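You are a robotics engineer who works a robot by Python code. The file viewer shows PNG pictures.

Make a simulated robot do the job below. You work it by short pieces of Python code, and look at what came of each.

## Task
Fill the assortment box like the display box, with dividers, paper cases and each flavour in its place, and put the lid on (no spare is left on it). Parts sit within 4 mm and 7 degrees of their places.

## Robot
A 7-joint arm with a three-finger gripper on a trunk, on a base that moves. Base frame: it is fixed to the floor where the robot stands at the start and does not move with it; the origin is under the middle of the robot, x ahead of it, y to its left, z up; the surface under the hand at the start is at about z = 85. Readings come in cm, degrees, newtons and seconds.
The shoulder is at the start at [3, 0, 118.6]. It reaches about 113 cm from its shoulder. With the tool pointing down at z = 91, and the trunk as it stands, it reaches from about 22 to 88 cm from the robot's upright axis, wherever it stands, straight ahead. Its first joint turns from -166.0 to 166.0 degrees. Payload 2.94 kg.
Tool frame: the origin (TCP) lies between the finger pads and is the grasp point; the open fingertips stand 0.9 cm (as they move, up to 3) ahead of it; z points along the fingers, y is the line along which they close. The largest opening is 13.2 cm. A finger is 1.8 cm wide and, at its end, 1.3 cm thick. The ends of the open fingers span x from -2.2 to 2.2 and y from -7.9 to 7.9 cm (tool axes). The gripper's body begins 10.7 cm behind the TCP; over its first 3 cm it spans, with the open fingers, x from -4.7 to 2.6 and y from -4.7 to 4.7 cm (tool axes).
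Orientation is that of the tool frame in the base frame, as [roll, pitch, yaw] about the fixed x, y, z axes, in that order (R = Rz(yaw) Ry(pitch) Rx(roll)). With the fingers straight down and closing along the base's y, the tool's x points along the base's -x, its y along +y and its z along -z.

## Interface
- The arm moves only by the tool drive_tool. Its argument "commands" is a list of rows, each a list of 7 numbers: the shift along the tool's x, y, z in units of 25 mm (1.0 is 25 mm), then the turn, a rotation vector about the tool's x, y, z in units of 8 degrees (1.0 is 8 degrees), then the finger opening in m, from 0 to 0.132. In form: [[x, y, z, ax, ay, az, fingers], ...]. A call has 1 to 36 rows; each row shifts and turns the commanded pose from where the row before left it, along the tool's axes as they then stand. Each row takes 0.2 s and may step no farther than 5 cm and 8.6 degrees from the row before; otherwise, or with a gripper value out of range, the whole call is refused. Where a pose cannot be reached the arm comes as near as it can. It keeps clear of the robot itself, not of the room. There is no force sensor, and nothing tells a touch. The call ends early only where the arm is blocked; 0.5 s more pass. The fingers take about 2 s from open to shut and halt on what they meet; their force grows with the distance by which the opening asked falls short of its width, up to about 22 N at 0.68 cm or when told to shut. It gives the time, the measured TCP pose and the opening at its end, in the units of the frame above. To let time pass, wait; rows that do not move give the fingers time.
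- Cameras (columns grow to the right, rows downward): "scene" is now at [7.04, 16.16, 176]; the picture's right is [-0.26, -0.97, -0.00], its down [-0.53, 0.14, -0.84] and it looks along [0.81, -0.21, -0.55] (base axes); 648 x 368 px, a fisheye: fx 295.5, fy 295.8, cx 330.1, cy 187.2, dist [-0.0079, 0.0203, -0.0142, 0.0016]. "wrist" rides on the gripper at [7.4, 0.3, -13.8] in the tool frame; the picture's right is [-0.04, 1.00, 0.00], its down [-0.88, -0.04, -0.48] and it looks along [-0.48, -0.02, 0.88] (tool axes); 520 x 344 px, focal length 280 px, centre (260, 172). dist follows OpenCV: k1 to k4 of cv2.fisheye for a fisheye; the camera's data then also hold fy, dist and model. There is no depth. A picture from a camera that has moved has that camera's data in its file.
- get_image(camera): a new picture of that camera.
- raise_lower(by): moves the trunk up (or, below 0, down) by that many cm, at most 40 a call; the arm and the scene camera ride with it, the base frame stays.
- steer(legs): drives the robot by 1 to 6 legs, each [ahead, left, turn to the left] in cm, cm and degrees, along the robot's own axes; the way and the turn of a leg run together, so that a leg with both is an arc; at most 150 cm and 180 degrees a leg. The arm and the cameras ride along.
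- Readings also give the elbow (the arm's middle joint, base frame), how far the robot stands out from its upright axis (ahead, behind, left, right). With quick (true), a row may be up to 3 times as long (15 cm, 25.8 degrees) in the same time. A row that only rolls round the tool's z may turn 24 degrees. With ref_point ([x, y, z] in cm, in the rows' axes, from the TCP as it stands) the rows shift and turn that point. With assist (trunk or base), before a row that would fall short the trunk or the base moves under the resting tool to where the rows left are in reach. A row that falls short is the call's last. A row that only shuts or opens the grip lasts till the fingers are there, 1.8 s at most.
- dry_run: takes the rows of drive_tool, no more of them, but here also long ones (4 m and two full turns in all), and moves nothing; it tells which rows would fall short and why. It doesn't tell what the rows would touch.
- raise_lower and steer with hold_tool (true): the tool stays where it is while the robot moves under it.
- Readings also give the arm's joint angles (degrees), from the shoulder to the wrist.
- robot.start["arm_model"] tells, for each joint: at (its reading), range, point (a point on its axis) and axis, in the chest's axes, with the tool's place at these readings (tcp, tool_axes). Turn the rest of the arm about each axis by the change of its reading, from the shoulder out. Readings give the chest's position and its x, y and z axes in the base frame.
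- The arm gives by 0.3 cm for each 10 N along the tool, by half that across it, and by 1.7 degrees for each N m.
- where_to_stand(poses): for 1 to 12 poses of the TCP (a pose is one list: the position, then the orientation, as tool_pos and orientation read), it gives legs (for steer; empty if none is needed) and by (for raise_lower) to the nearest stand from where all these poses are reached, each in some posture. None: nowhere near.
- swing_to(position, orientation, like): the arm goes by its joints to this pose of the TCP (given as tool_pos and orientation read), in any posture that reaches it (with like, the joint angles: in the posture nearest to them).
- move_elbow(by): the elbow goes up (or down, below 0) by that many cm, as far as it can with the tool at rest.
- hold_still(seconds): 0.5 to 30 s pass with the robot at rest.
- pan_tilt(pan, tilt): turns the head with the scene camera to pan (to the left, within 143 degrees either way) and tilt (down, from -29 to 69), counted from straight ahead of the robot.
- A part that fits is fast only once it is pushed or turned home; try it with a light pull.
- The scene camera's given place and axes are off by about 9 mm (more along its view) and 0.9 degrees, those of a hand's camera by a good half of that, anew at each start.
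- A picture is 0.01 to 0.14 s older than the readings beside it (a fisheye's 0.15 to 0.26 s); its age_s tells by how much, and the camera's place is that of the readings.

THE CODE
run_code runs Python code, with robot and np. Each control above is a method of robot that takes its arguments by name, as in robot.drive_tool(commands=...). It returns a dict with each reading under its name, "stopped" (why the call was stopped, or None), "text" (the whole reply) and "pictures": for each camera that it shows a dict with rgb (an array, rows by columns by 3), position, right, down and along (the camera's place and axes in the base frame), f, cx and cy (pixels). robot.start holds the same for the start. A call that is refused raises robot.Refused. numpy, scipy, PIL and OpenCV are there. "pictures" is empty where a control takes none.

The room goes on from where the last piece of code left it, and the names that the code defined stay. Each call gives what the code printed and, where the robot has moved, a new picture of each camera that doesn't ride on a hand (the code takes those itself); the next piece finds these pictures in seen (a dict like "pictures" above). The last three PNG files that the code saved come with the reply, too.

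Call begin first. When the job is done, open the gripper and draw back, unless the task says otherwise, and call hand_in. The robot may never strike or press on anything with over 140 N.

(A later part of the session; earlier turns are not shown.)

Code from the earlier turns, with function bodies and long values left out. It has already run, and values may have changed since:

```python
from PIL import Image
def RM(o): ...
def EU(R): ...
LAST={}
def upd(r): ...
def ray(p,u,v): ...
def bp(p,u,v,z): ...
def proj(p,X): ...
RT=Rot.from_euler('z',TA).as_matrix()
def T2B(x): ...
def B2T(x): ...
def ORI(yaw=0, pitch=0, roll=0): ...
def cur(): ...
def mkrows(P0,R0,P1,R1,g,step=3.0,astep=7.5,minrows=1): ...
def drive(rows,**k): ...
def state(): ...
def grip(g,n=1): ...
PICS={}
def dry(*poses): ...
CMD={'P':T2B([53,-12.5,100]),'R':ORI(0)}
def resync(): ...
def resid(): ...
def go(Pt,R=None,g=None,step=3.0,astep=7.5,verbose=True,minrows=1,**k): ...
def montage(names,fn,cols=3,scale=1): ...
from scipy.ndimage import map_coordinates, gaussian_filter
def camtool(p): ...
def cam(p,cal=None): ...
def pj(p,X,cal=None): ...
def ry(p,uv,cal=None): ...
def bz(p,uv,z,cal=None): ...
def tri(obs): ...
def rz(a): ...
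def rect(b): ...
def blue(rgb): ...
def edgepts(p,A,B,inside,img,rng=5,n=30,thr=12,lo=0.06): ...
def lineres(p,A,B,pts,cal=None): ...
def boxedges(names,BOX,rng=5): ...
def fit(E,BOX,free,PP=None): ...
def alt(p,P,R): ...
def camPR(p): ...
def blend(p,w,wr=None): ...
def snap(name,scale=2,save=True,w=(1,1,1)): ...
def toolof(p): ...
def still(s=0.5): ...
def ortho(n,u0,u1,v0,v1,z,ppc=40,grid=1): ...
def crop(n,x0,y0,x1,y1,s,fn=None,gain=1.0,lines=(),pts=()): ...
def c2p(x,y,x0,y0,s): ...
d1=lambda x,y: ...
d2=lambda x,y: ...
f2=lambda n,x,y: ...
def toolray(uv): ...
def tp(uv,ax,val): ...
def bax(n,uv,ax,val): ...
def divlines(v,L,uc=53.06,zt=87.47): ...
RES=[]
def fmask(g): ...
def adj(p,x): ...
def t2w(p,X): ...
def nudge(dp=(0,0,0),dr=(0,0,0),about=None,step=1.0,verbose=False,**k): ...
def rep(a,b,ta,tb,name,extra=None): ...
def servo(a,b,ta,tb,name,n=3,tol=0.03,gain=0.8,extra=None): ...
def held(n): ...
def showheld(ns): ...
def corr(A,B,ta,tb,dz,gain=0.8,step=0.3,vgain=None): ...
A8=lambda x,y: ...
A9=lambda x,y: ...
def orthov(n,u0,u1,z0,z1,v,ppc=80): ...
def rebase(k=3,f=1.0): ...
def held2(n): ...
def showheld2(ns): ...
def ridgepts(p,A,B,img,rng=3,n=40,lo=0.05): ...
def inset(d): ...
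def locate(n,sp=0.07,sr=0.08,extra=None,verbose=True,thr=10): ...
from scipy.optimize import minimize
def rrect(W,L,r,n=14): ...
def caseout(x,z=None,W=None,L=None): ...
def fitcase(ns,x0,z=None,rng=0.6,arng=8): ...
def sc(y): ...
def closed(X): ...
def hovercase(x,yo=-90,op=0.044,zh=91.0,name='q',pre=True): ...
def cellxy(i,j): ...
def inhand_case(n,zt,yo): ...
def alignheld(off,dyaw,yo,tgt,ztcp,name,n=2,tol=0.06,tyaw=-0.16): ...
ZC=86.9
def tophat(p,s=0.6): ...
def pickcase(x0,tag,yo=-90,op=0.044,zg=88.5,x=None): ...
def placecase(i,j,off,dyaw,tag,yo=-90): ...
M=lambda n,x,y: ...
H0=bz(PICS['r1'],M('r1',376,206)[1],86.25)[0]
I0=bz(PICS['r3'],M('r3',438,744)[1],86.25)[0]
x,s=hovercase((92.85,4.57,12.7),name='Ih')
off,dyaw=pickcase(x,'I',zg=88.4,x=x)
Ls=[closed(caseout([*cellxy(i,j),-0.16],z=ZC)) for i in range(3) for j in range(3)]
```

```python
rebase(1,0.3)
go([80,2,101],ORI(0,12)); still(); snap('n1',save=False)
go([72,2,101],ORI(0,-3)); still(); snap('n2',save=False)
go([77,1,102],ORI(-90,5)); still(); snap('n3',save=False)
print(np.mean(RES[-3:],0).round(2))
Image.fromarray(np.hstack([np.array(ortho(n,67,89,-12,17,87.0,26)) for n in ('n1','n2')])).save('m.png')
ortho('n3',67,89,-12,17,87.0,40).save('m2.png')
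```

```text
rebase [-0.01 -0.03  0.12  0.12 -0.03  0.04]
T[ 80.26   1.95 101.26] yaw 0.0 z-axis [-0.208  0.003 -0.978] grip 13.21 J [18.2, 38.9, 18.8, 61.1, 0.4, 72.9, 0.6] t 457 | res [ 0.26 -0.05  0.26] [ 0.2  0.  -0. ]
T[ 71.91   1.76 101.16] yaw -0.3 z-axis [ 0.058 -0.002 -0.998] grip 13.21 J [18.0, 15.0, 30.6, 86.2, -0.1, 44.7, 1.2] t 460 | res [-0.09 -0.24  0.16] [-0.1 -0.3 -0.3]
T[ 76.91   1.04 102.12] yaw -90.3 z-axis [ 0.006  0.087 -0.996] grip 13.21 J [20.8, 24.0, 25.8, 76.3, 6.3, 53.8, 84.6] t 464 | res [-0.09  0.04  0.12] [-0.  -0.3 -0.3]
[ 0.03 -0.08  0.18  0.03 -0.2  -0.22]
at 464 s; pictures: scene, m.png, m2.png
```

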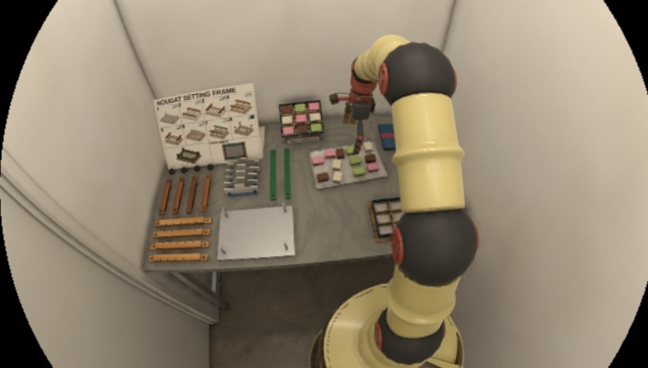

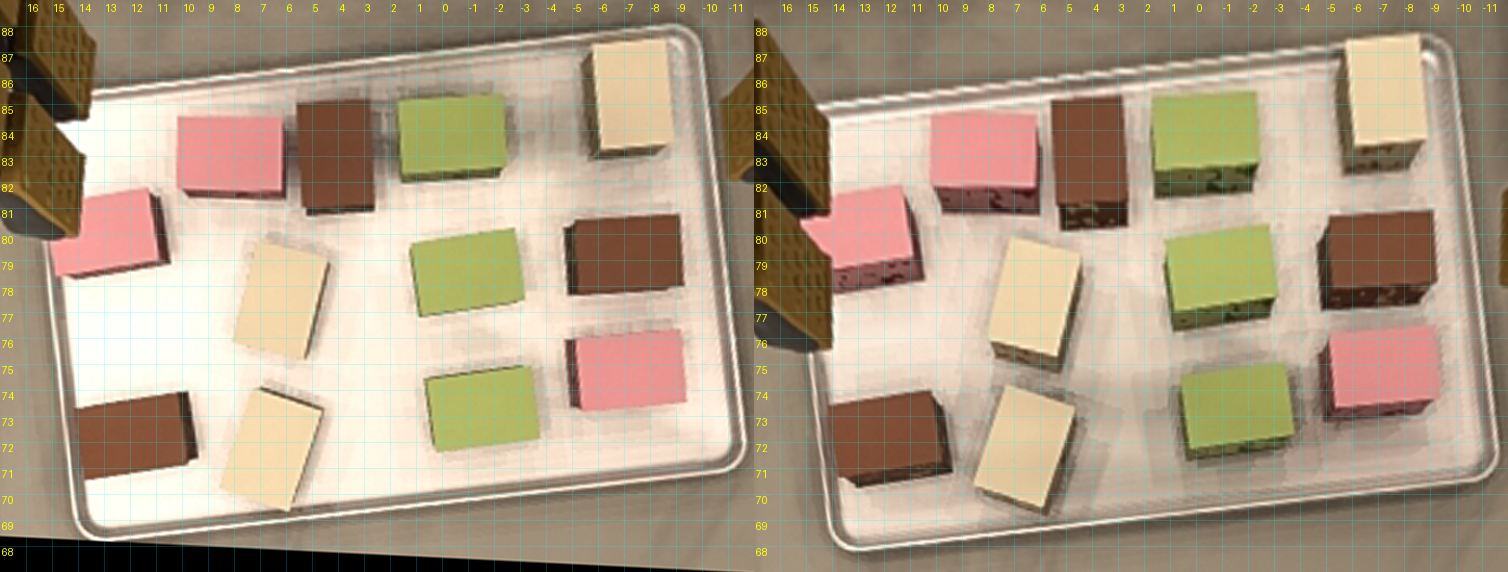

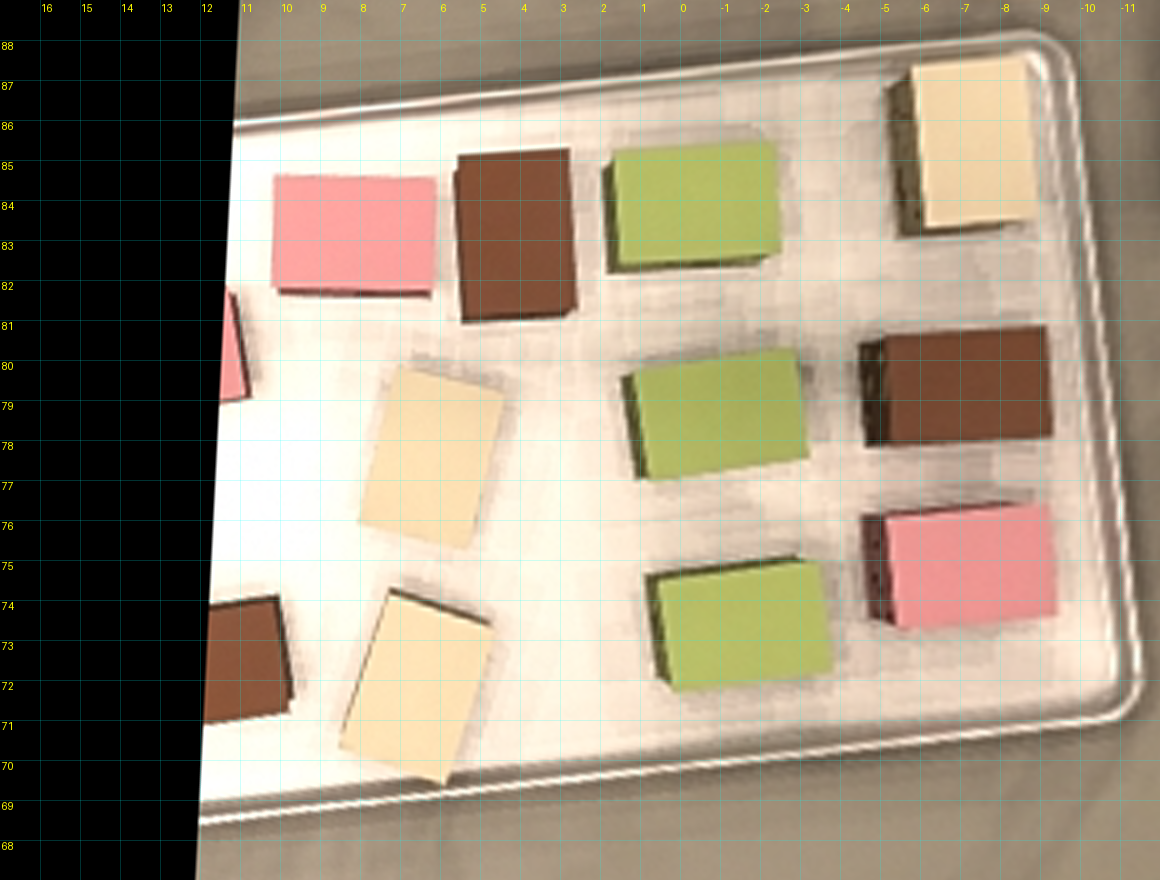

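```python
NS=[2.8,4.0,87.08]
def nout(x,z=None,W=None,L=None): return rect([x[0],x[1],z or NS[2],x[2],W or NS[0],L or NS[1]])
def nsamp(W,L):
    P=[];N=[]
    for s in (-1,1):
        for k in np.linspace(-0.42,0.42,20): P.append([s*W/2,k*L,0]);N.append([s,0,0])
        for k in np.linspace(-0.4,0.4,14): P.append([k*W,s*L/2,0]);N.append([0,s,0])
    return np.array(P),np.array(N,float)
def col(p,X):
    if 'sm' not in p: p['sm']=gaussian_filter(p['rgb'].astype(np.float32),(0.5,0.5,0))
    q=pj(p,X).astype(np.float32)
    return np.stack([map_coordinates(p['sm'][...,c],[q[:,1],q[:,0]],order=1) for c in range(3)],1)
def nscore(p,x,z,W,L,c0,d=0.08):
    P,N=nsamp(W,L); R=rz(x[2]); o=np.array([x[0],x[1],z])
    a=col(p,(P-d*N)@R.T+o); b=col(p,(P+d*N)@R.T+o)
    da=np.linalg.norm(a-c0,axis=1); db=np.linalg.norm(b-c0,axis=1)
    f=col(p,(P+0.25*N)@R.T+o); sc=np.maximum(np.linalg.norm(f-c0,axis=1),30)
    return (np.minimum(db/sc,1)-np.minimum(da/sc,1)).mean()
def topcol(p,x,z):
    g=np.array([[a,b,0] for a in (-.6,0,.6) for b in (-1,0,1)])@rz(x[2]).T+[x[0],x[1],z]
    return np.median(col(p,g),0)
def fitn(n,x0,z=None,rng=0.36,arng=4):
    p=PICS[n]; z=z or NS[2]; c0=topcol(p,x0,z)
    g=[(x0[0]+du,x0[1]+dv,x0[2]+da) for du in np.arange(-rng,rng+.01,0.12) for dv in np.arange(-rng,rng+.01,0.12) for da in np.arange(-arng,arng+.1,4)]
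    x=np.array(max(g,key=lambda x:nscore(p,x,z,NS[0],NS[1],c0,0.14)))
    r=minimize(lambda x:-nscore(p,x,z,NS[0],NS[1],c0),x,method='Nelder-Mead',options=dict(initial_simplex=[x,x+[.06,0,0],x+[0,.06,0],x+[0,0,2]],xatol=0.005,fatol=0.001))
    return r.x,-r.fun,c0
N0=dict(P1=(74.85,-7.25,4.5),P2=(83.15,8.2,-1),P3=(80.2,13.1,9),B1=(72.3,12.1,9),B2=(79.3,-7.2,3),B3=(83.15,4.1,93),G1=(73.35,-1.55,6),G2=(78.65,-1,8),G3=(84,-0.35,3),C1=(71.8,6.6,72),C2=(77.55,6.2,77),C3=(85.5,-7.3,94))
NP={}
for k,x0 in N0.items():
    rs=[fitn(n,x0,rng=0.24,arng=0) for n in (('n1','n2','n3') if k not in('P3','B1') else ('n1','n2'))]
    NP[k]=np.mean([r[0] for r in rs],0); print(k,[(r[0].round(2).tolist(),round(r[1],2)) for r in rs],rs[0][2].round())
ks=['G1','G2','G3','P1','C3']; vs=['n1','n2','n3','r2']
c0s={(k,n):topcol(PICS[n],NP[k],NS[2]) for k in ks for n in vs}
def f(y): return -sum(nscore(PICS[n],NP[k]+[y[3],y[4],0],y[2],y[0],y[1],c0s[k,n]) for k in ks for n in vs)
y0=np.r_[NS,0,0]; r=minimize(f,y0,method='Nelder-Mead',options=dict(initial_simplex=np.vstack([y0,y0+np.eye(5)*0.07]))); print(r.x.round(2))
```

```text
P1 [([74.74, -7.23, 5.67], np.float64(0.57)), ([74.89, -7.19, 5.17], np.float64(0.6)), ([74.8, -7.25, 5.3], np.float64(0.59))] [235. 149. 145.]
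P2 [([83.08, 8.18, -1.09], np.float64(0.72)), ([83.18, 8.19, -0.34], np.float64(0.57)), ([83.23, 8.17, -0.97], np.float64(0.73))] [234. 147. 143.]
P3 [([80.11, 13.05, 9.81], np.float64(0.62)), ([80.18, 13.07, 9.87], np.float64(0.45))] [247. 158. 153.]
B1 [([72.24, 11.93, 9.01], np.float64(0.73)), ([72.33, 11.96, 8.77], np.float64(0.66))] [135.  84.  58.]
B2 [([79.21, -7.16, 4.08], np.float64(0.63)), ([79.39, -7.14, 3.9], np.float64(0.62)), ([79.35, -7.2, 3.26], np.float64(0.65))] [119.  73.  50.]
B3 [([83.1, 4.1, 93.7], np.float64(0.61)), ([83.2, 4.12, 93.38], np.float64(0.67)), ([83.22, 4.17, 91.88], np.float64(0.55))] [113.  69.  48.]
G1 [([73.24, -1.62, 7.53], np.float64(0.54)), ([73.39, -1.57, 7.98], np.float64(0.64)), ([73.32, -1.58, 7.09], np.float64(0.64))] [180. 185.  99.]
G2 [([78.49, -0.81, 8.3], np.float64(0.5)), ([78.67, -1.0, 8.68], np.float64(0.6)), ([78.63, -0.98, 8.5], np.float64(0.58))] [178. 181.  97.]
G3 [([83.82, -0.37, 3.53], np.float64(0.7)), ([83.93, -0.37, 4.17], np.float64(0.56)), ([83.96, -0.39, 3.28], np.float64(0.66))] [163. 168.  88.]
C1 [([71.7, 6.65, 71.72], np.float64(0.72)), ([71.83, 6.6, 71.26], np.float64(0.81)), ([71.77, 6.57, 71.71], np.float64(0.73))] [249. 221. 176.]
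C2 [([77.46, 6.27, 76.31], np.float64(0.67)), ([77.56, 6.24, 76.55], np.float64(0.77)), ([77.53, 6.26, 76.45], np.float64(0.56))] [244. 216. 172.]
C3 [([85.38, -7.3, 94.93], np.float64(0.74)), ([85.49, -7.28, 95.59], np.float64(0.64)), ([85.46, -7.33, 95.21], np.float64(0.67))] [231. 202. 160.]
[ 2.810e+00  4.030e+00  8.713e+01 -1.000e-02  0.000e+00]
at 464 s; pictures: none, as the robot has not moved
```

```python
NS=[2.8,4.02,87.1]
def inhand_n(n,zt,yo):
    P,R=toolof(PICS[n]); c=P+R@[0,0,zt]; yaw=np.degrees(np.arctan2(-R[1,0],-R[0,0]))-yo
    x,s,c0=fitn(n,(c[0],c[1],yaw),z=c[2],rng=0.24,arng=0)
    return R.T@(np.array([x[0],x[1],c[2]])-P),x[2]-yaw,s
def pickn(k,yo=-90,zg=89.25,extra=0.8):
    x0=np.array(NP[k]); w=2.8 if abs(yo)==90 else 4.02; op=(w+extra)/100
    if x0[2]>45: x0[2]-=180 if yo==90 else 0
    R=ORI(x0[2]+yo)
    P=B2T(CMD['P'])
    if P[2]<94: go([P[0],P[1],94],verbose=False)
    go([x0[0],x0[1],95],R,g=op,verbose=False)
    go([x0[0],x0[1],91.2],R,step=1.3,verbose=False); still(); snap(k+'h',save=False,w=(0.6,1,1))
    x,s,c0=fitn(k+'h',x0); P=toolof(PICS[k+'h'])[0]; print(k,'at',x.round(2),round(s,2),c0.round(),'tool',P.round(2),LAST['grip_width'])
    assert s>0.45 and np.hypot(*(x-x0)[:2])<0.4,'piece not where expected'
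    d=(B2T(CMD['P'])-P)*0.8
    go([x[0]+d[0],x[1]+d[1],zg+d[2]],ORI(x[2]+yo),step=0.6,verbose=False); still(); snap(k+'d',save=False,w=(0.3,1,1))
    z=toolof(PICS[k+'d'])[0][2]
    if abs(z-zg)>0.1: nudge((0,0,zg-z)); still(); snap(k+'d',save=False,w=(0.3,1,1)); z=toolof(PICS[k+'d'])[0][2]
    grip((w-0.2)/100); still()
    nudge((0,0,1.0),step=0.3); nudge((0,0,1.5),step=0.6); still(); snap(k+'u',save=False)
    off,dyaw,s=inhand_n(k+'u',z-NS[2],yo); print('in hand',off.round(2),round(dyaw,1),round(s,2),LAST['grip_width'])
    Image.fromarray(np.hstack([np.array(crop(k+c,190,70,330,210,4)) for c in 'hdu'])).save(k+'p.png')
    assert LAST['grip_width']>w-0.14 and s>0.4 and np.abs(off[:2]).max()<0.35,'bad hold'
    return off,dyaw
off,dyaw=pickn('G1')
```

```text
G1 at [73.41 -1.64  6.81] 0.45 [134. 138.  71.] tool [73.41 -1.56 91.32] 3.56
Traceback (most recent call last):
  File "code72", line 27, in <module>
    off,dyaw=pickn('G1')
             ~~~~~^^^^^^
  File "code72", line 16, in pickn
    assert s>0.45 and np.hypot(*(x-x0)[:2])<0.4,'piece not where expected'
           ^^^^^^^^^^^^^^^^^^^^^^^^^^^^^^^^^^^^
AssertionError: piece not where expected
at 467 s; pictures: scene
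```

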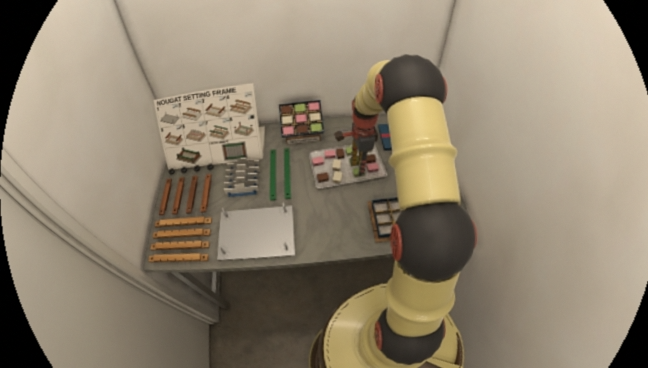

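```python
x,s,c0=fitn('G1h',NP['G1'])
crop('G1h',170,60,350,220,7,'m.png',lines=[closed(nout(x))]);
```

```text
at 467 s; pictures: m.png
```

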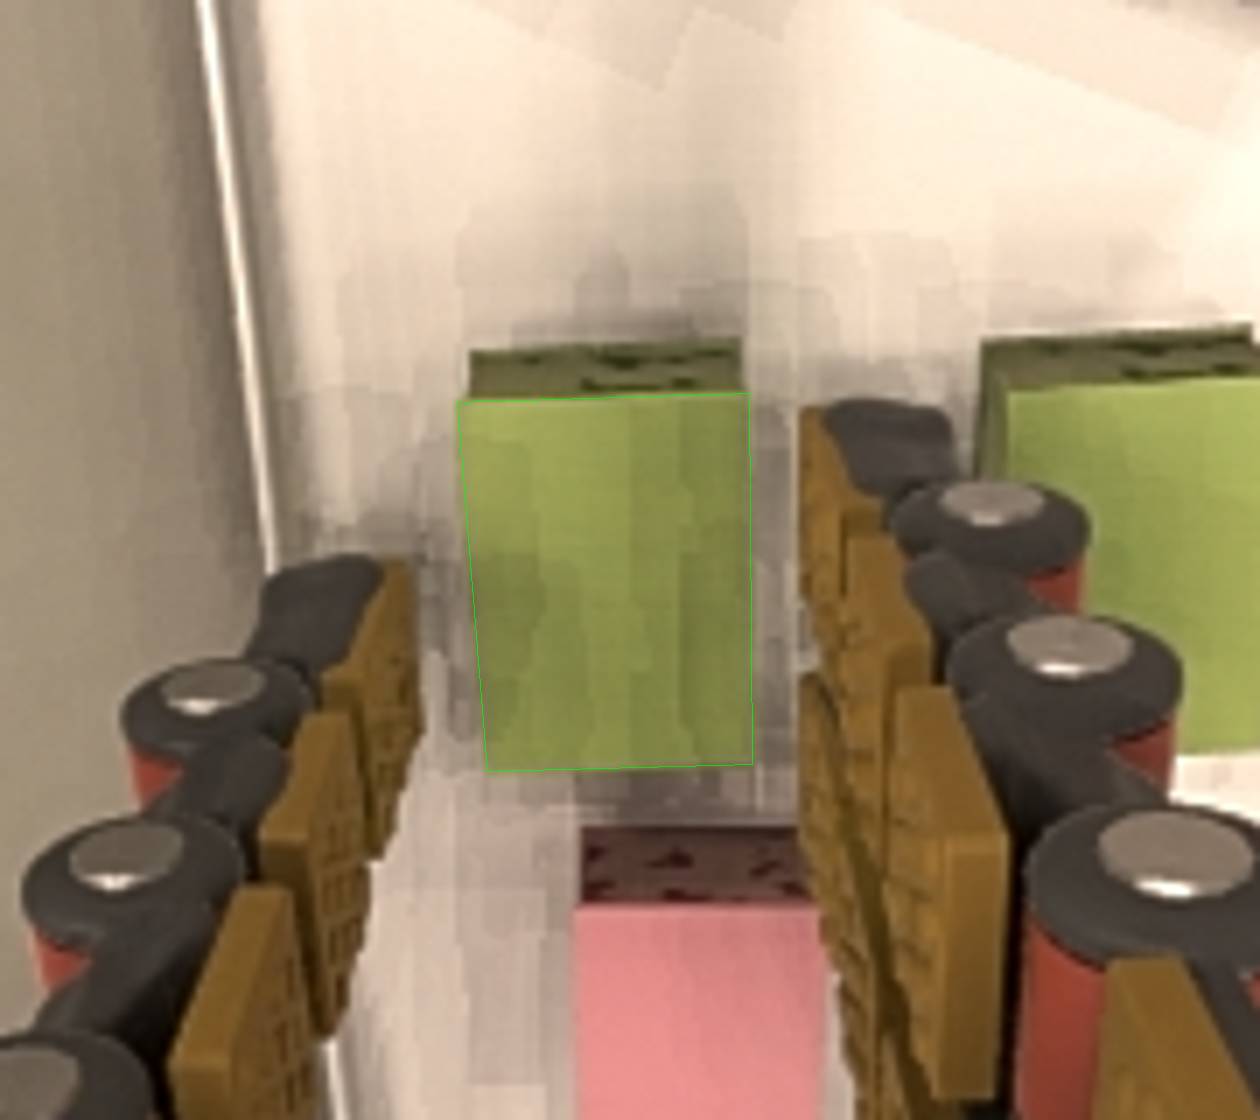

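```python
def nscore(p,x,z,W,L,c0,d=0.08):
    P,N=nsamp(W,L); R=rz(x[2]); o=np.array([x[0],x[1],z])
    ci=col(p,(P-0.45*N)@R.T+o); a=col(p,(P-d*N)@R.T+o); b=col(p,(P+d*N)@R.T+o); f=col(p,(P+0.2*N)@R.T+o)
    da=np.linalg.norm(a-ci,axis=1); db=np.linalg.norm(b-ci,axis=1); sc=np.maximum(np.linalg.norm(f-ci,axis=1),25)
    return (np.minimum(db/sc,1)-np.minimum(da/sc,1)).mean()
print(fitn('G1h',NP['G1']))
def pickn(k,yo=-90,zg=89.25,extra=0.8,pre=True):
    x0=np.array(NP[k]); w=2.8 if abs(yo)==90 else 4.02; op=(w+extra)/100
    R=ORI(x0[2]+yo)
    if pre:
        P=B2T(CMD['P'])
        if P[2]<94: go([P[0],P[1],94],verbose=False)
        go([x0[0],x0[1],95],R,g=op,verbose=False)
        go([x0[0],x0[1],91.2],R,step=1.3,verbose=False)
    still(); snap(k+'h',save=False,w=(0.6,1,1))
    x,s,c0=fitn(k+'h',x0); P=toolof(PICS[k+'h'])[0]; print(k,'at',x.round(2),round(s,2),c0.round(),'tool',P.round(2),LAST['grip_width'])
    assert s>0.35 and np.hypot(*(x-x0)[:2])<0.4,'piece not where expected'
    d=(B2T(CMD['P'])-P)*0.8
    go([x[0]+d[0],x[1]+d[1],zg+d[2]],ORI(x[2]+yo),step=0.6,verbose=False); still(); snap(k+'d',save=False,w=(0.3,1,1))
    z=toolof(PICS[k+'d'])[0][2]
    if abs(z-zg)>0.1: nudge((0,0,zg-z)); still(); snap(k+'d',save=False,w=(0.3,1,1)); z=toolof(PICS[k+'d'])[0][2]
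    grip((w-0.2)/100); still()
    nudge((0,0,1.0),step=0.3); nudge((0,0,1.5),step=0.6); still(); snap(k+'u',save=False)
    off,dyaw,s=inhand_n(k+'u',z-NS[2],yo); print('in hand',off.round(2),round(dyaw,1),round(s,2),LAST['grip_width'])
    P,R=toolof(PICS[k+'u']); c=P+R@off; L=[closed(nout([c[0],c[1],np.degrees(np.arctan2(-R[1,0],-R[0,0]))-yo+dyaw],z=c[2]))]
    Image.fromarray(np.hstack([np.array(crop(k+c,190,70,330,210,4,lines=L if c=='u' else ())) for c in 'hdu'])).save(k+'p.png')
    assert LAST['grip_width']>w-0.14 and s>0.3 and np.abs(off[:2]).max()<0.35,'bad hold'
    return off,dyaw
off,dyaw=pickn('G1',pre=False)
```

```text
(array([73.40253991, -1.65099936,  7.05308745]), np.float64(0.6690374612808228), array([133.67247, 138.07443,  71.04475], dtype=float32))
G1 at [73.4  -1.65  7.2 ] 0.67 [128. 132.  68.] tool [73.4  -1.56 91.33] 3.56
T[73.5  -1.64 89.26] yaw -83.1 z-axis [ 0.003  0.    -1.   ] grip 2.84 J [21.3, 27.3, 32.9, 80.3, 0.1, 39.0, 80.5] t 470
in hand [ 0.11 -0.01  2.15] -0.3 0.62 2.84
at 474 s; pictures: scene, G1p.png
```

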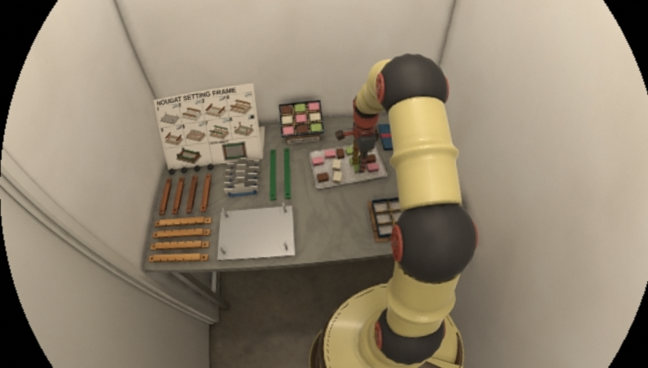

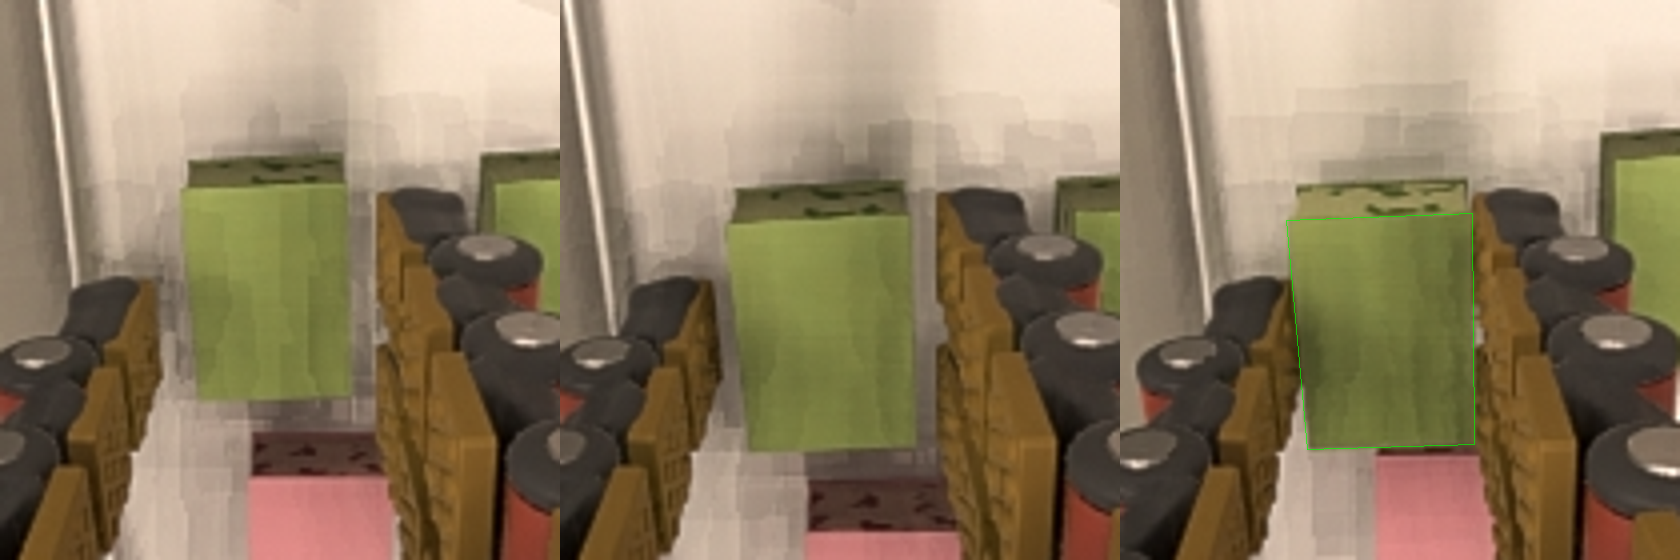

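```python
CO={}
for i in range(3):
    for j in range(3):
        t=cellxy(i,j); x,s=fitcase('s1L',(t[0],t[1],0),z=ZC,rng=0.12,arng=0); CO[i,j]=np.r_[x[:2]-t,x[2]]; print((i,j),CO[i,j].round(2),round(s,1))
def placen(i,j,off,dyaw,tag,yo=-90,release=True):
    t=cellxy(i,j)+0.6*np.clip(CO[i,j][:2],-0.1,0.1); zt=90.58 if (i==1 and (abs(yo)==90 or j==1)) else 91.0
    P=B2T(CMD['P']); go([P[0],P[1],94.5],step=1.5,verbose=False)
    R=ORI(yo-0.16-dyaw); o=RT.T@R@off
    go([t[0]-o[0],t[1]-o[1],94.5],R,step=2.0,verbose=False)
    go([t[0]-o[0],t[1]-o[1],92.1],R,step=0.8,verbose=False)
    alignheld(off,dyaw,yo,t,92.1,tag+'a',n=1,tol=0.08)
    o2,dy2,s=inhand_n(tag+'aL',off[2],yo); print('recheck',o2.round(2),round(dy2,1),round(s,2))
    assert np.abs(o2-off).max()<0.12,'slipped'
    nudge((0,0,91.15-toolof(PICS[tag+'aL'])[0][2]),step=0.3)
    c=alignheld(off,dyaw,yo,t,91.05,tag+'b',n=3 if zt>90.9 else 2,tol=0.06)
    if zt<90.9:
        nudge((0,0,zt-toolof(PICS[tag+'bL'])[0][2]),step=0.2); c=alignheld(off,dyaw,yo,t,zt,tag+'b',n=0)
    assert np.abs(c[:2]-t).max()<0.16,'not aligned'
    if release: releasen(i,j,tag,yo)
ZN=87.65
def releasen(i,j,tag,yo=-90):
    t=cellxy(i,j)
    grip(0.032 if abs(yo)==90 else 0.044); still()
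    nudge((0,0,3),step=1); still(); snap(tag+'e',save=False); locate(tag+'e',verbose=False)
    x,s,c0=fitn(tag+'eL',(t[0],t[1],0),z=ZN,rng=0.36); print('placed',(i,j),'off',(x[:2]-t).round(2),'yaw %.1f'%x[2],round(s,2))
    Image.fromarray(np.hstack([np.array(crop(tag+'b',190,60,330,200,5,gain=1.3)),np.array(crop(tag+'eL',190,60,330,200,5,gain=1.3,lines=[closed(nout(x,z=ZN))]))])).save(tag+'.png')
placen(2,1,off,0.5*dyaw,'G1',release=False)
crop('G1b',170,60,350,220,7,'m.png',gain=1.3);
```

```text
(0, 0) [-0.01 -0.11 -0.92] 15.7
(0, 1) [ 0.08  0.04 -1.34] 16.1
(0, 2) [0.07 0.05 0.95] 14.5
(1, 0) [ 0.01 -0.11 -1.1 ] 16.4
(1, 1) [0.03 0.04 0.73] 13.0
(1, 2) [-0.01 -0.05 -0.85] 13.8
(2, 0) [-0.06 -0.08  0.61] 11.0
(2, 1) [-0.13  0.01 -0.47] 9.0
(2, 2) [-0.01  0.03  1.28] 9.8
   held at [ 57.38 -12.43  90.04] yaw -0.4 err [ 0.01 -0.03 -0.1 ] tcp z 92.20
recheck [ 0.11 -0.01  2.15] 0.7 0.5
   held at [ 57.36 -12.48  89.02] yaw -0.4 err [ 0.03  0.01 -0.12] tcp z 91.17
   held at [ 57.4  -12.47  88.92] yaw -0.4 err [-0.01  0.01 -0.03] tcp z 91.08
at 481 s; pictures: scene, m.png
```

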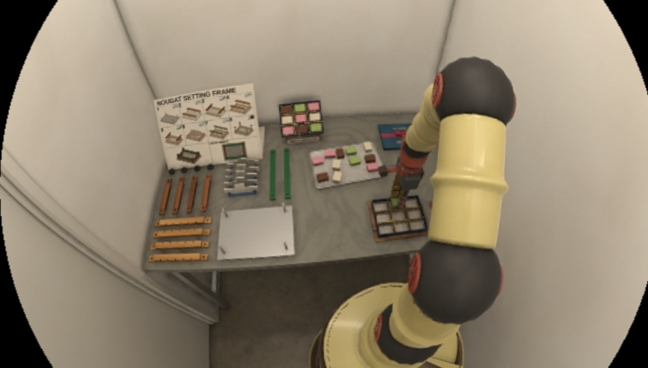

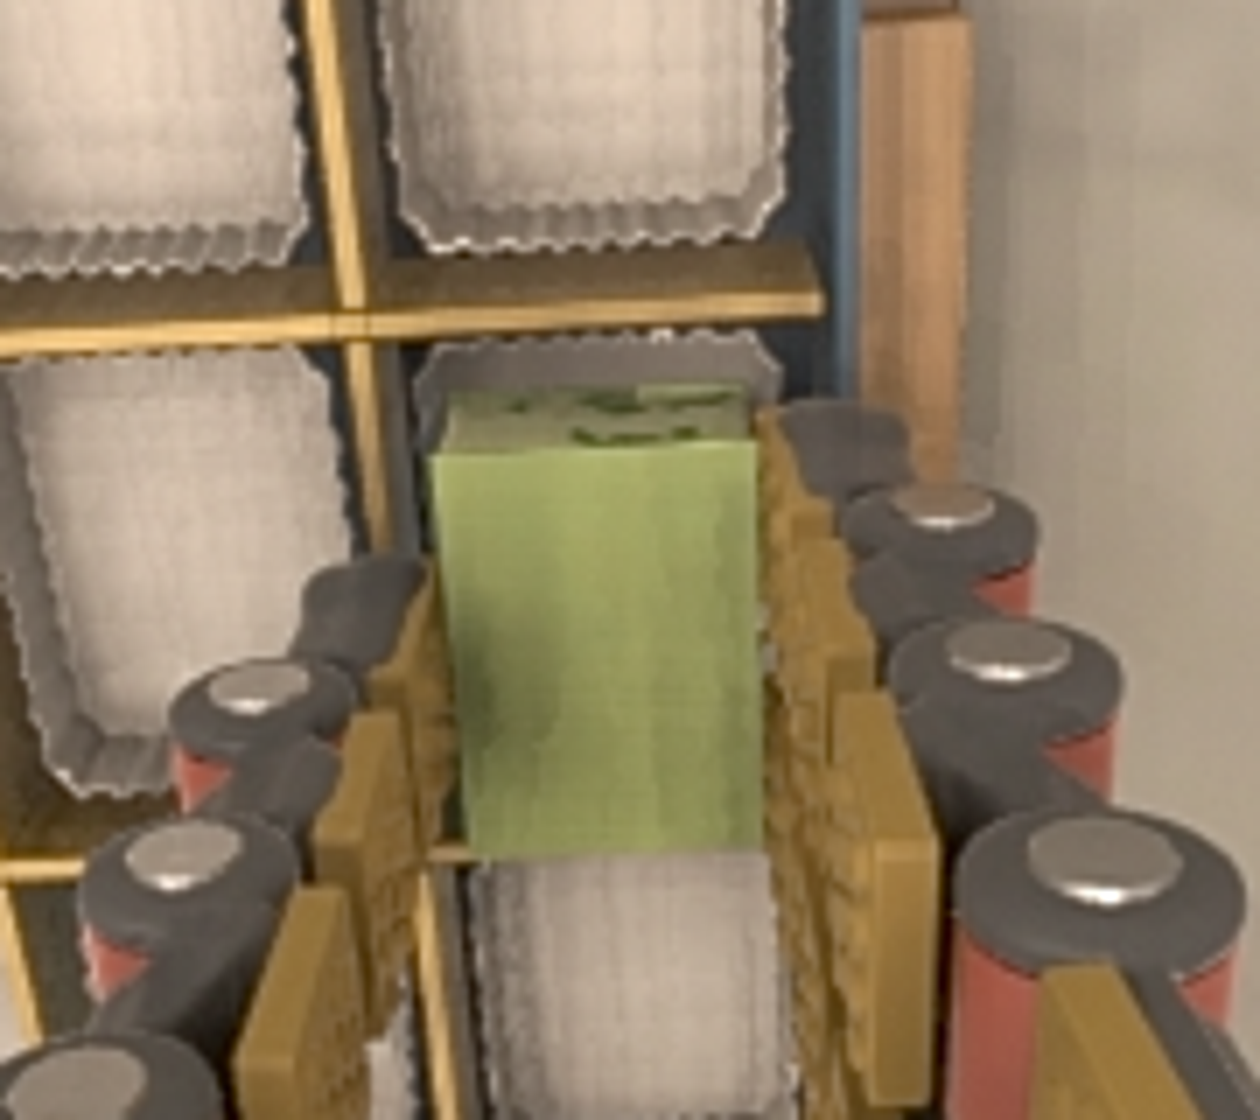

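```python
nudge((0,0.03,-0.08))
releasen(2,1,'G1')
```

```text
T[ 57.49 -12.46  91.17] yaw -90.1 z-axis [ 0.003 -0.002 -1.   ] grip 3.16 J [35.1, 9.1, 40.1, 101.2, -0.1, 29.3, 73.9] t 482
placed (2, 1) off [-0.1   0.11] yaw -1.6 0.81
at 484 s; pictures: scene, G1.png
```

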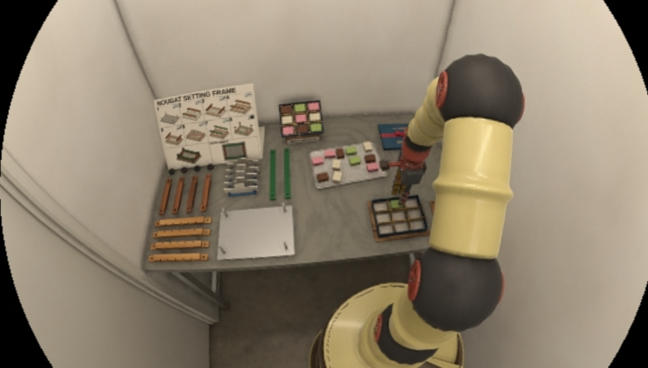

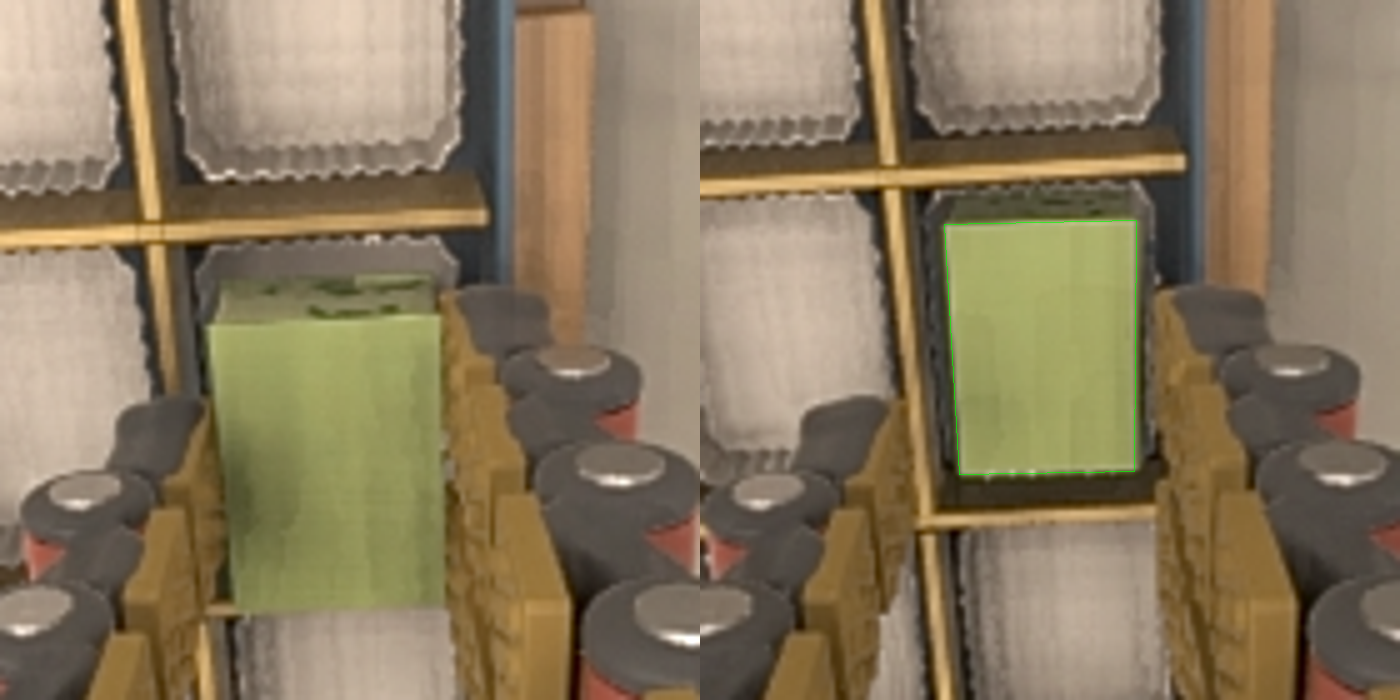

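```python
off,dyaw=pickn('G2')
placen(0,2,off,0.5*dyaw,'G2')
```

```text
G2 at [78.62 -0.98  8.55] 0.71 [133. 137.  69.] tool [78.77 -1.01 91.25] 3.61
T[78.48 -0.89 89.24] yaw -81.9 z-axis [ 0.002  0.    -1.   ] grip 2.83 J [20.4, 34.0, 29.5, 72.1, 0.1, 43.9, 80.4] t 492
in hand [-0.17 -0.01  2.18] -0.0 0.55 2.83
   held at [ 48.54 -17.93  89.96] yaw -0.8 err [ 0.12 -0.08 -0.04] tcp z 92.14
   held at [ 48.7  -18.    89.91] yaw -0.1 err [-0.04 -0.01  0.01] tcp z 92.09
recheck [-0.14 -0.03  2.18] -0.1 0.48
   held at [ 48.63 -18.01  88.94] yaw -0.0 err [ 0.03  0.   -0.07] tcp z 91.12
T[ 48.67 -17.76  91.19] yaw -89.9 z-axis [ 0.002 -0.003 -1.   ] grip 3.14 J [45.5, 2.3, 42.8, 109.5, -0.2, 25.3, 63.4] t 506
placed (0, 2) off [0.06 0.18] yaw 0.4 0.79
at 508 s; pictures: scene, G2p.png, G2.png
```

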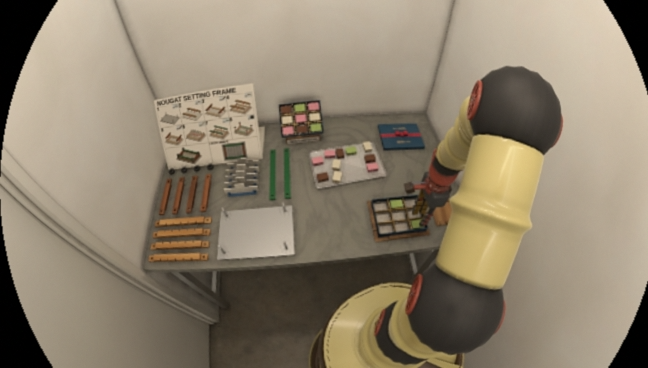

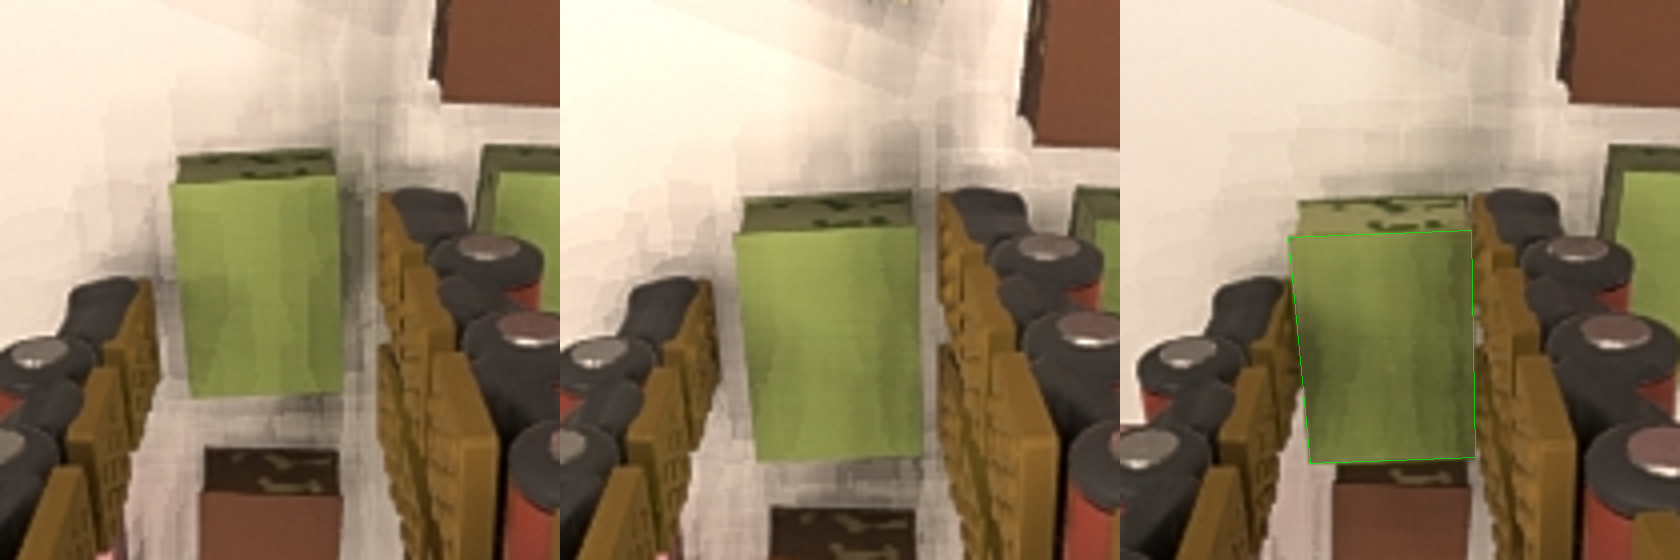

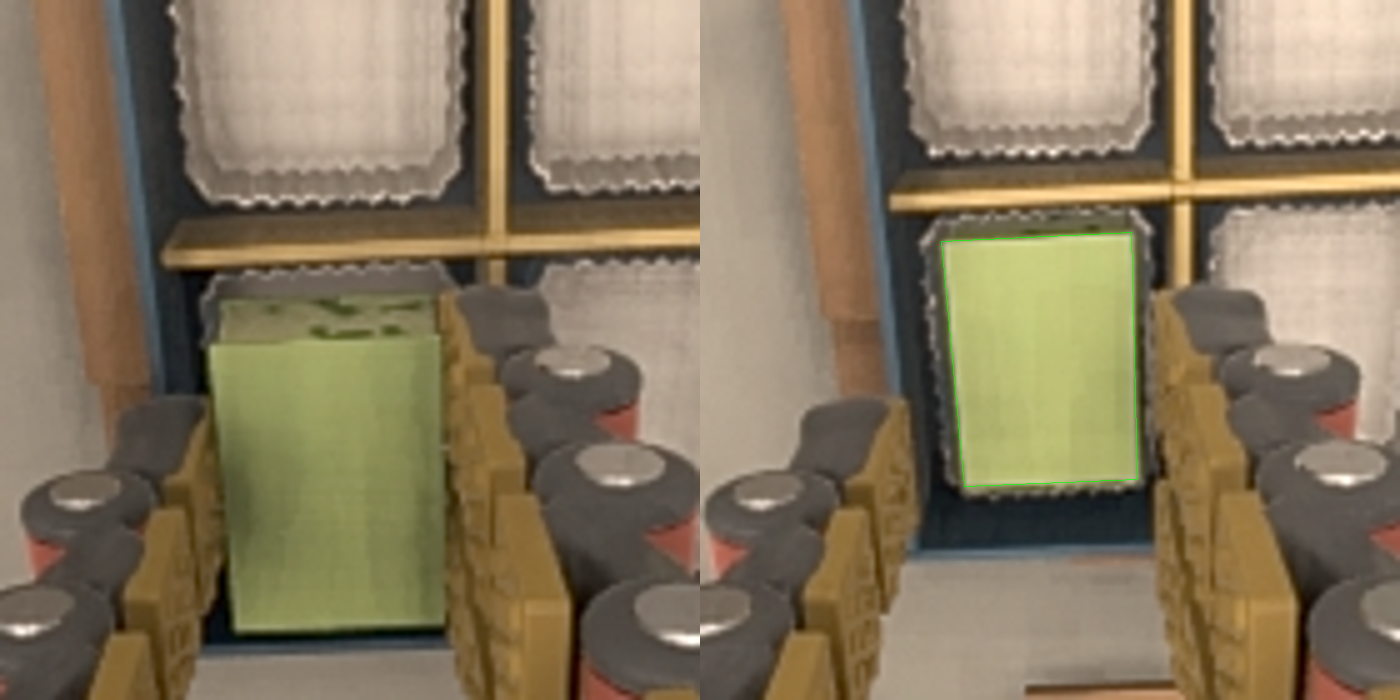

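```python
ZN=87.5
off,dyaw=pickn('P1',yo=0)
placen(1,1,off,0.5*dyaw,'P1',yo=0)
```

```text
P1 at [74.92 -7.16  4.56] 0.74 [179. 108. 104.] tool [74.81 -7.21 91.28] 4.78
T[74.95 -7.2  89.37] yaw 4.1 z-axis [ 0.006 -0.005 -1.   ] grip 4.01 J [26.0, 29.7, 31.8, 77.2, -0.1, 40.7, -11.3] t 515
in hand [-0.02  0.02  2.21] 0.6 0.56 4.01
   held at [ 52.94 -12.33  89.89] yaw -0.7 err [ 0.12 -0.11 -0.  ] tcp z 92.10
   held at [ 53.05 -12.37  89.92] yaw -0.2 err [ 0.01 -0.07 -0.03] tcp z 92.13
recheck [0.02 0.   2.21] -0.3 0.68
   held at [ 53.08 -12.29  89.  ] yaw -0.2 err [-0.02 -0.14 -0.17] tcp z 91.22
   held at [ 53.01 -12.51  88.75] yaw -0.2 err [0.05 0.08 0.09] tcp z 90.96
   held at [ 53.16 -12.37  88.88] yaw -0.2 err [-0.1  -0.06 -0.04] tcp z 91.09
   held at [ 53.11 -12.42  88.47] yaw -0.2 err [-0.05 -0.01 -0.1 ] tcp z 90.68
T[ 53.19 -12.24  90.51] yaw -0.2 z-axis [-0.002 -0.003 -1.   ] grip 4.39 J [36.5, 5.0, 42.2, 106.4, -0.1, 26.3, -17.5] t 530
placed (1, 1) off [0.09 0.08] yaw -0.9 0.75
at 532 s; pictures: scene, P1p.png, P1.png
```

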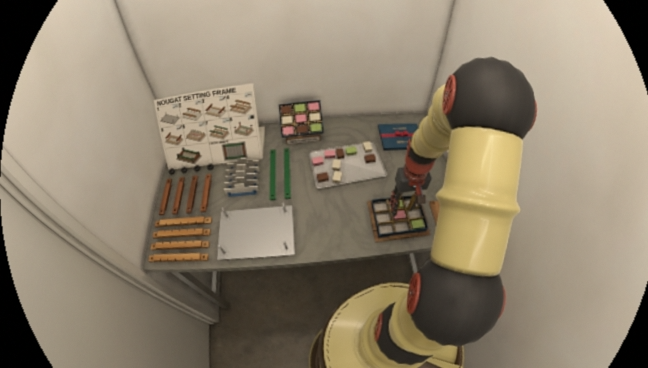

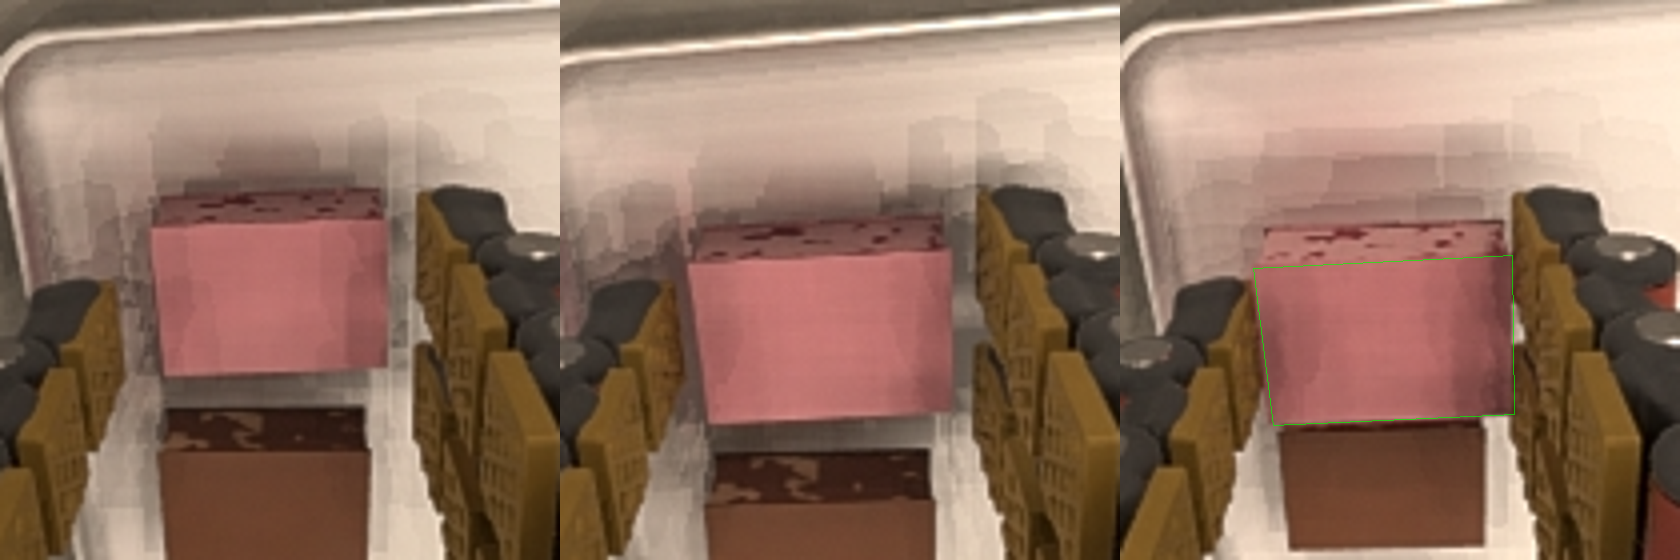

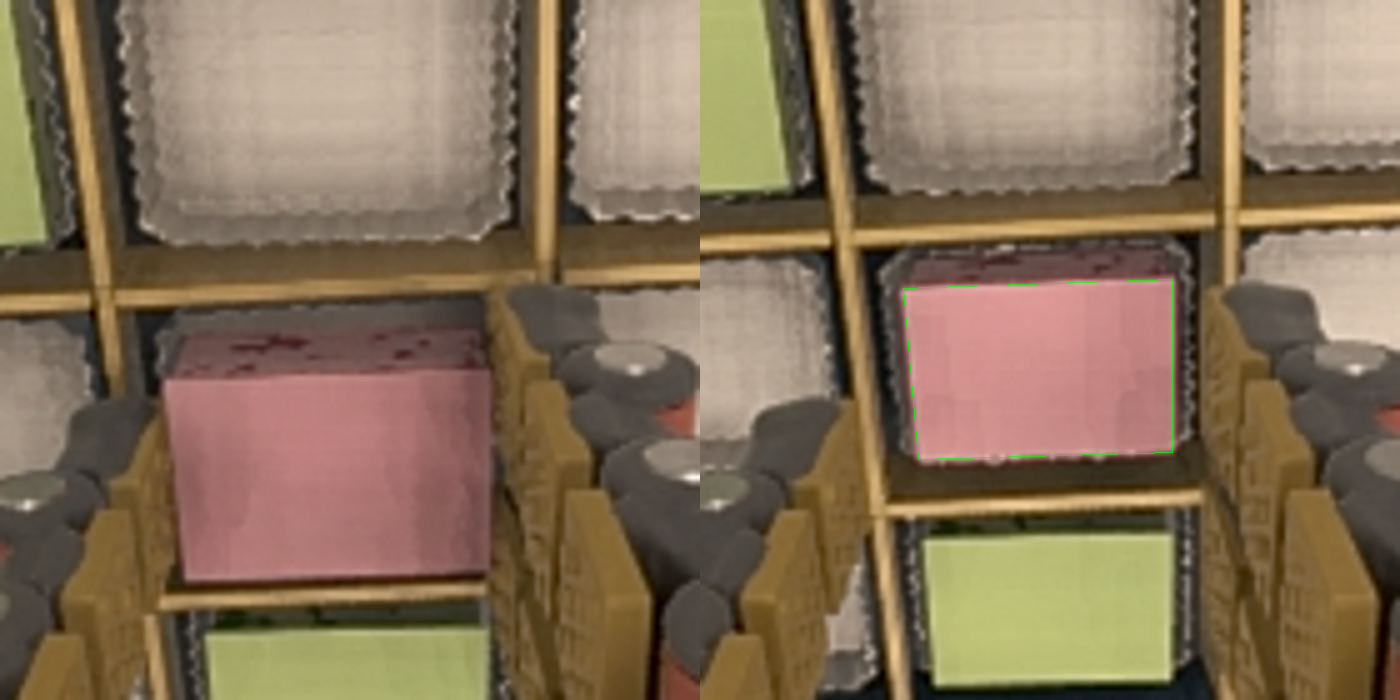

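```python
off,dyaw=pickn('B2')
placen(0,1,off,0.5*dyaw,'B2')
off,dyaw=pickn('B1')
placen(2,0,off,0.5*dyaw,'B1')
```

```text
B2 at [79.39 -7.21  3.25] 0.76 [79. 49. 33.] tool [79.48 -7.12 91.35] 3.6
T[79.24 -7.29 89.21] yaw -87.1 z-axis [ 0.002  0.    -1.   ] grip 2.84 J [25.8, 35.8, 28.8, 69.8, 0.0, 45.1, 80.1] t 540
in hand [0.1  0.15 2.1 ] 3.9 0.41 2.84
   held at [ 48.67 -12.34  90.14] yaw -0.6 err [ 0.02 -0.08 -0.13] tcp z 92.23
   held at [ 48.67 -12.42  89.98] yaw -0.6 err [ 0.01 -0.    0.02] tcp z 92.08
recheck [0.07 0.23 2.1 ] 2.7 0.45
   held at [ 48.69 -12.45  89.08] yaw -0.6 err [ 0.    0.03 -0.12] tcp z 91.17
   held at [ 48.7  -12.49  89.01] yaw -0.5 err [-0.01  0.07 -0.05] tcp z 91.10
   held at [ 48.67 -12.34  89.02] yaw -0.5 err [ 0.02 -0.08 -0.06] tcp z 91.11
   held at [ 48.66 -12.37  89.  ] yaw -0.5 err [ 0.02 -0.06 -0.05] tcp z 91.10
T[ 48.34 -12.4   91.03] yaw -92.3 z-axis [ 0.003 -0.    -1.   ] grip 3.21 J [38.6, -0.8, 43.7, 112.7, -0.1, 24.1, 72.6] t 556
placed (0, 1) off [0.   0.27] yaw -2.6 0.65
B1 at [72.37 11.89  9.34] 0.81 [86. 54. 37.] tool [72.2  12.15 91.1 ] 3.6
T[72.46 11.76 89.33] yaw -81.0 z-axis [ 0.004 -0.001 -1.   ] grip 2.84 J [8.6, 26.6, 33.3, 80.3, -0.2, 39.3, 91.4] t 567
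in hand [0.19 0.01 2.22] -0.6 0.57 2.84
   held at [57.53 -6.97 90.04] yaw -0.7 err [-0.1   0.05 -0.16] tcp z 92.26
   held at [57.39 -6.88 89.79] yaw -0.2 err [ 0.04 -0.04  0.09] tcp z 92.01
recheck [0.21 0.21 2.22] 1.2 0.37
Traceback (most recent call last):
  File "code79", line 5, in <module>
    placen(2,0,off,0.5*dyaw,'B1')
    ~~~~~~^^^^^^^^^^^^^^^^^^^^^^^
  File "code75", line 14, in placen
    assert np.abs(o2-off).max()<0.12,'slipped'
           ^^^^^^^^^^^^^^^^^^^^^^^^^
AssertionError: slipped
at 577 s; pictures: scene, B2p.png, B2.png, B1p.png
```

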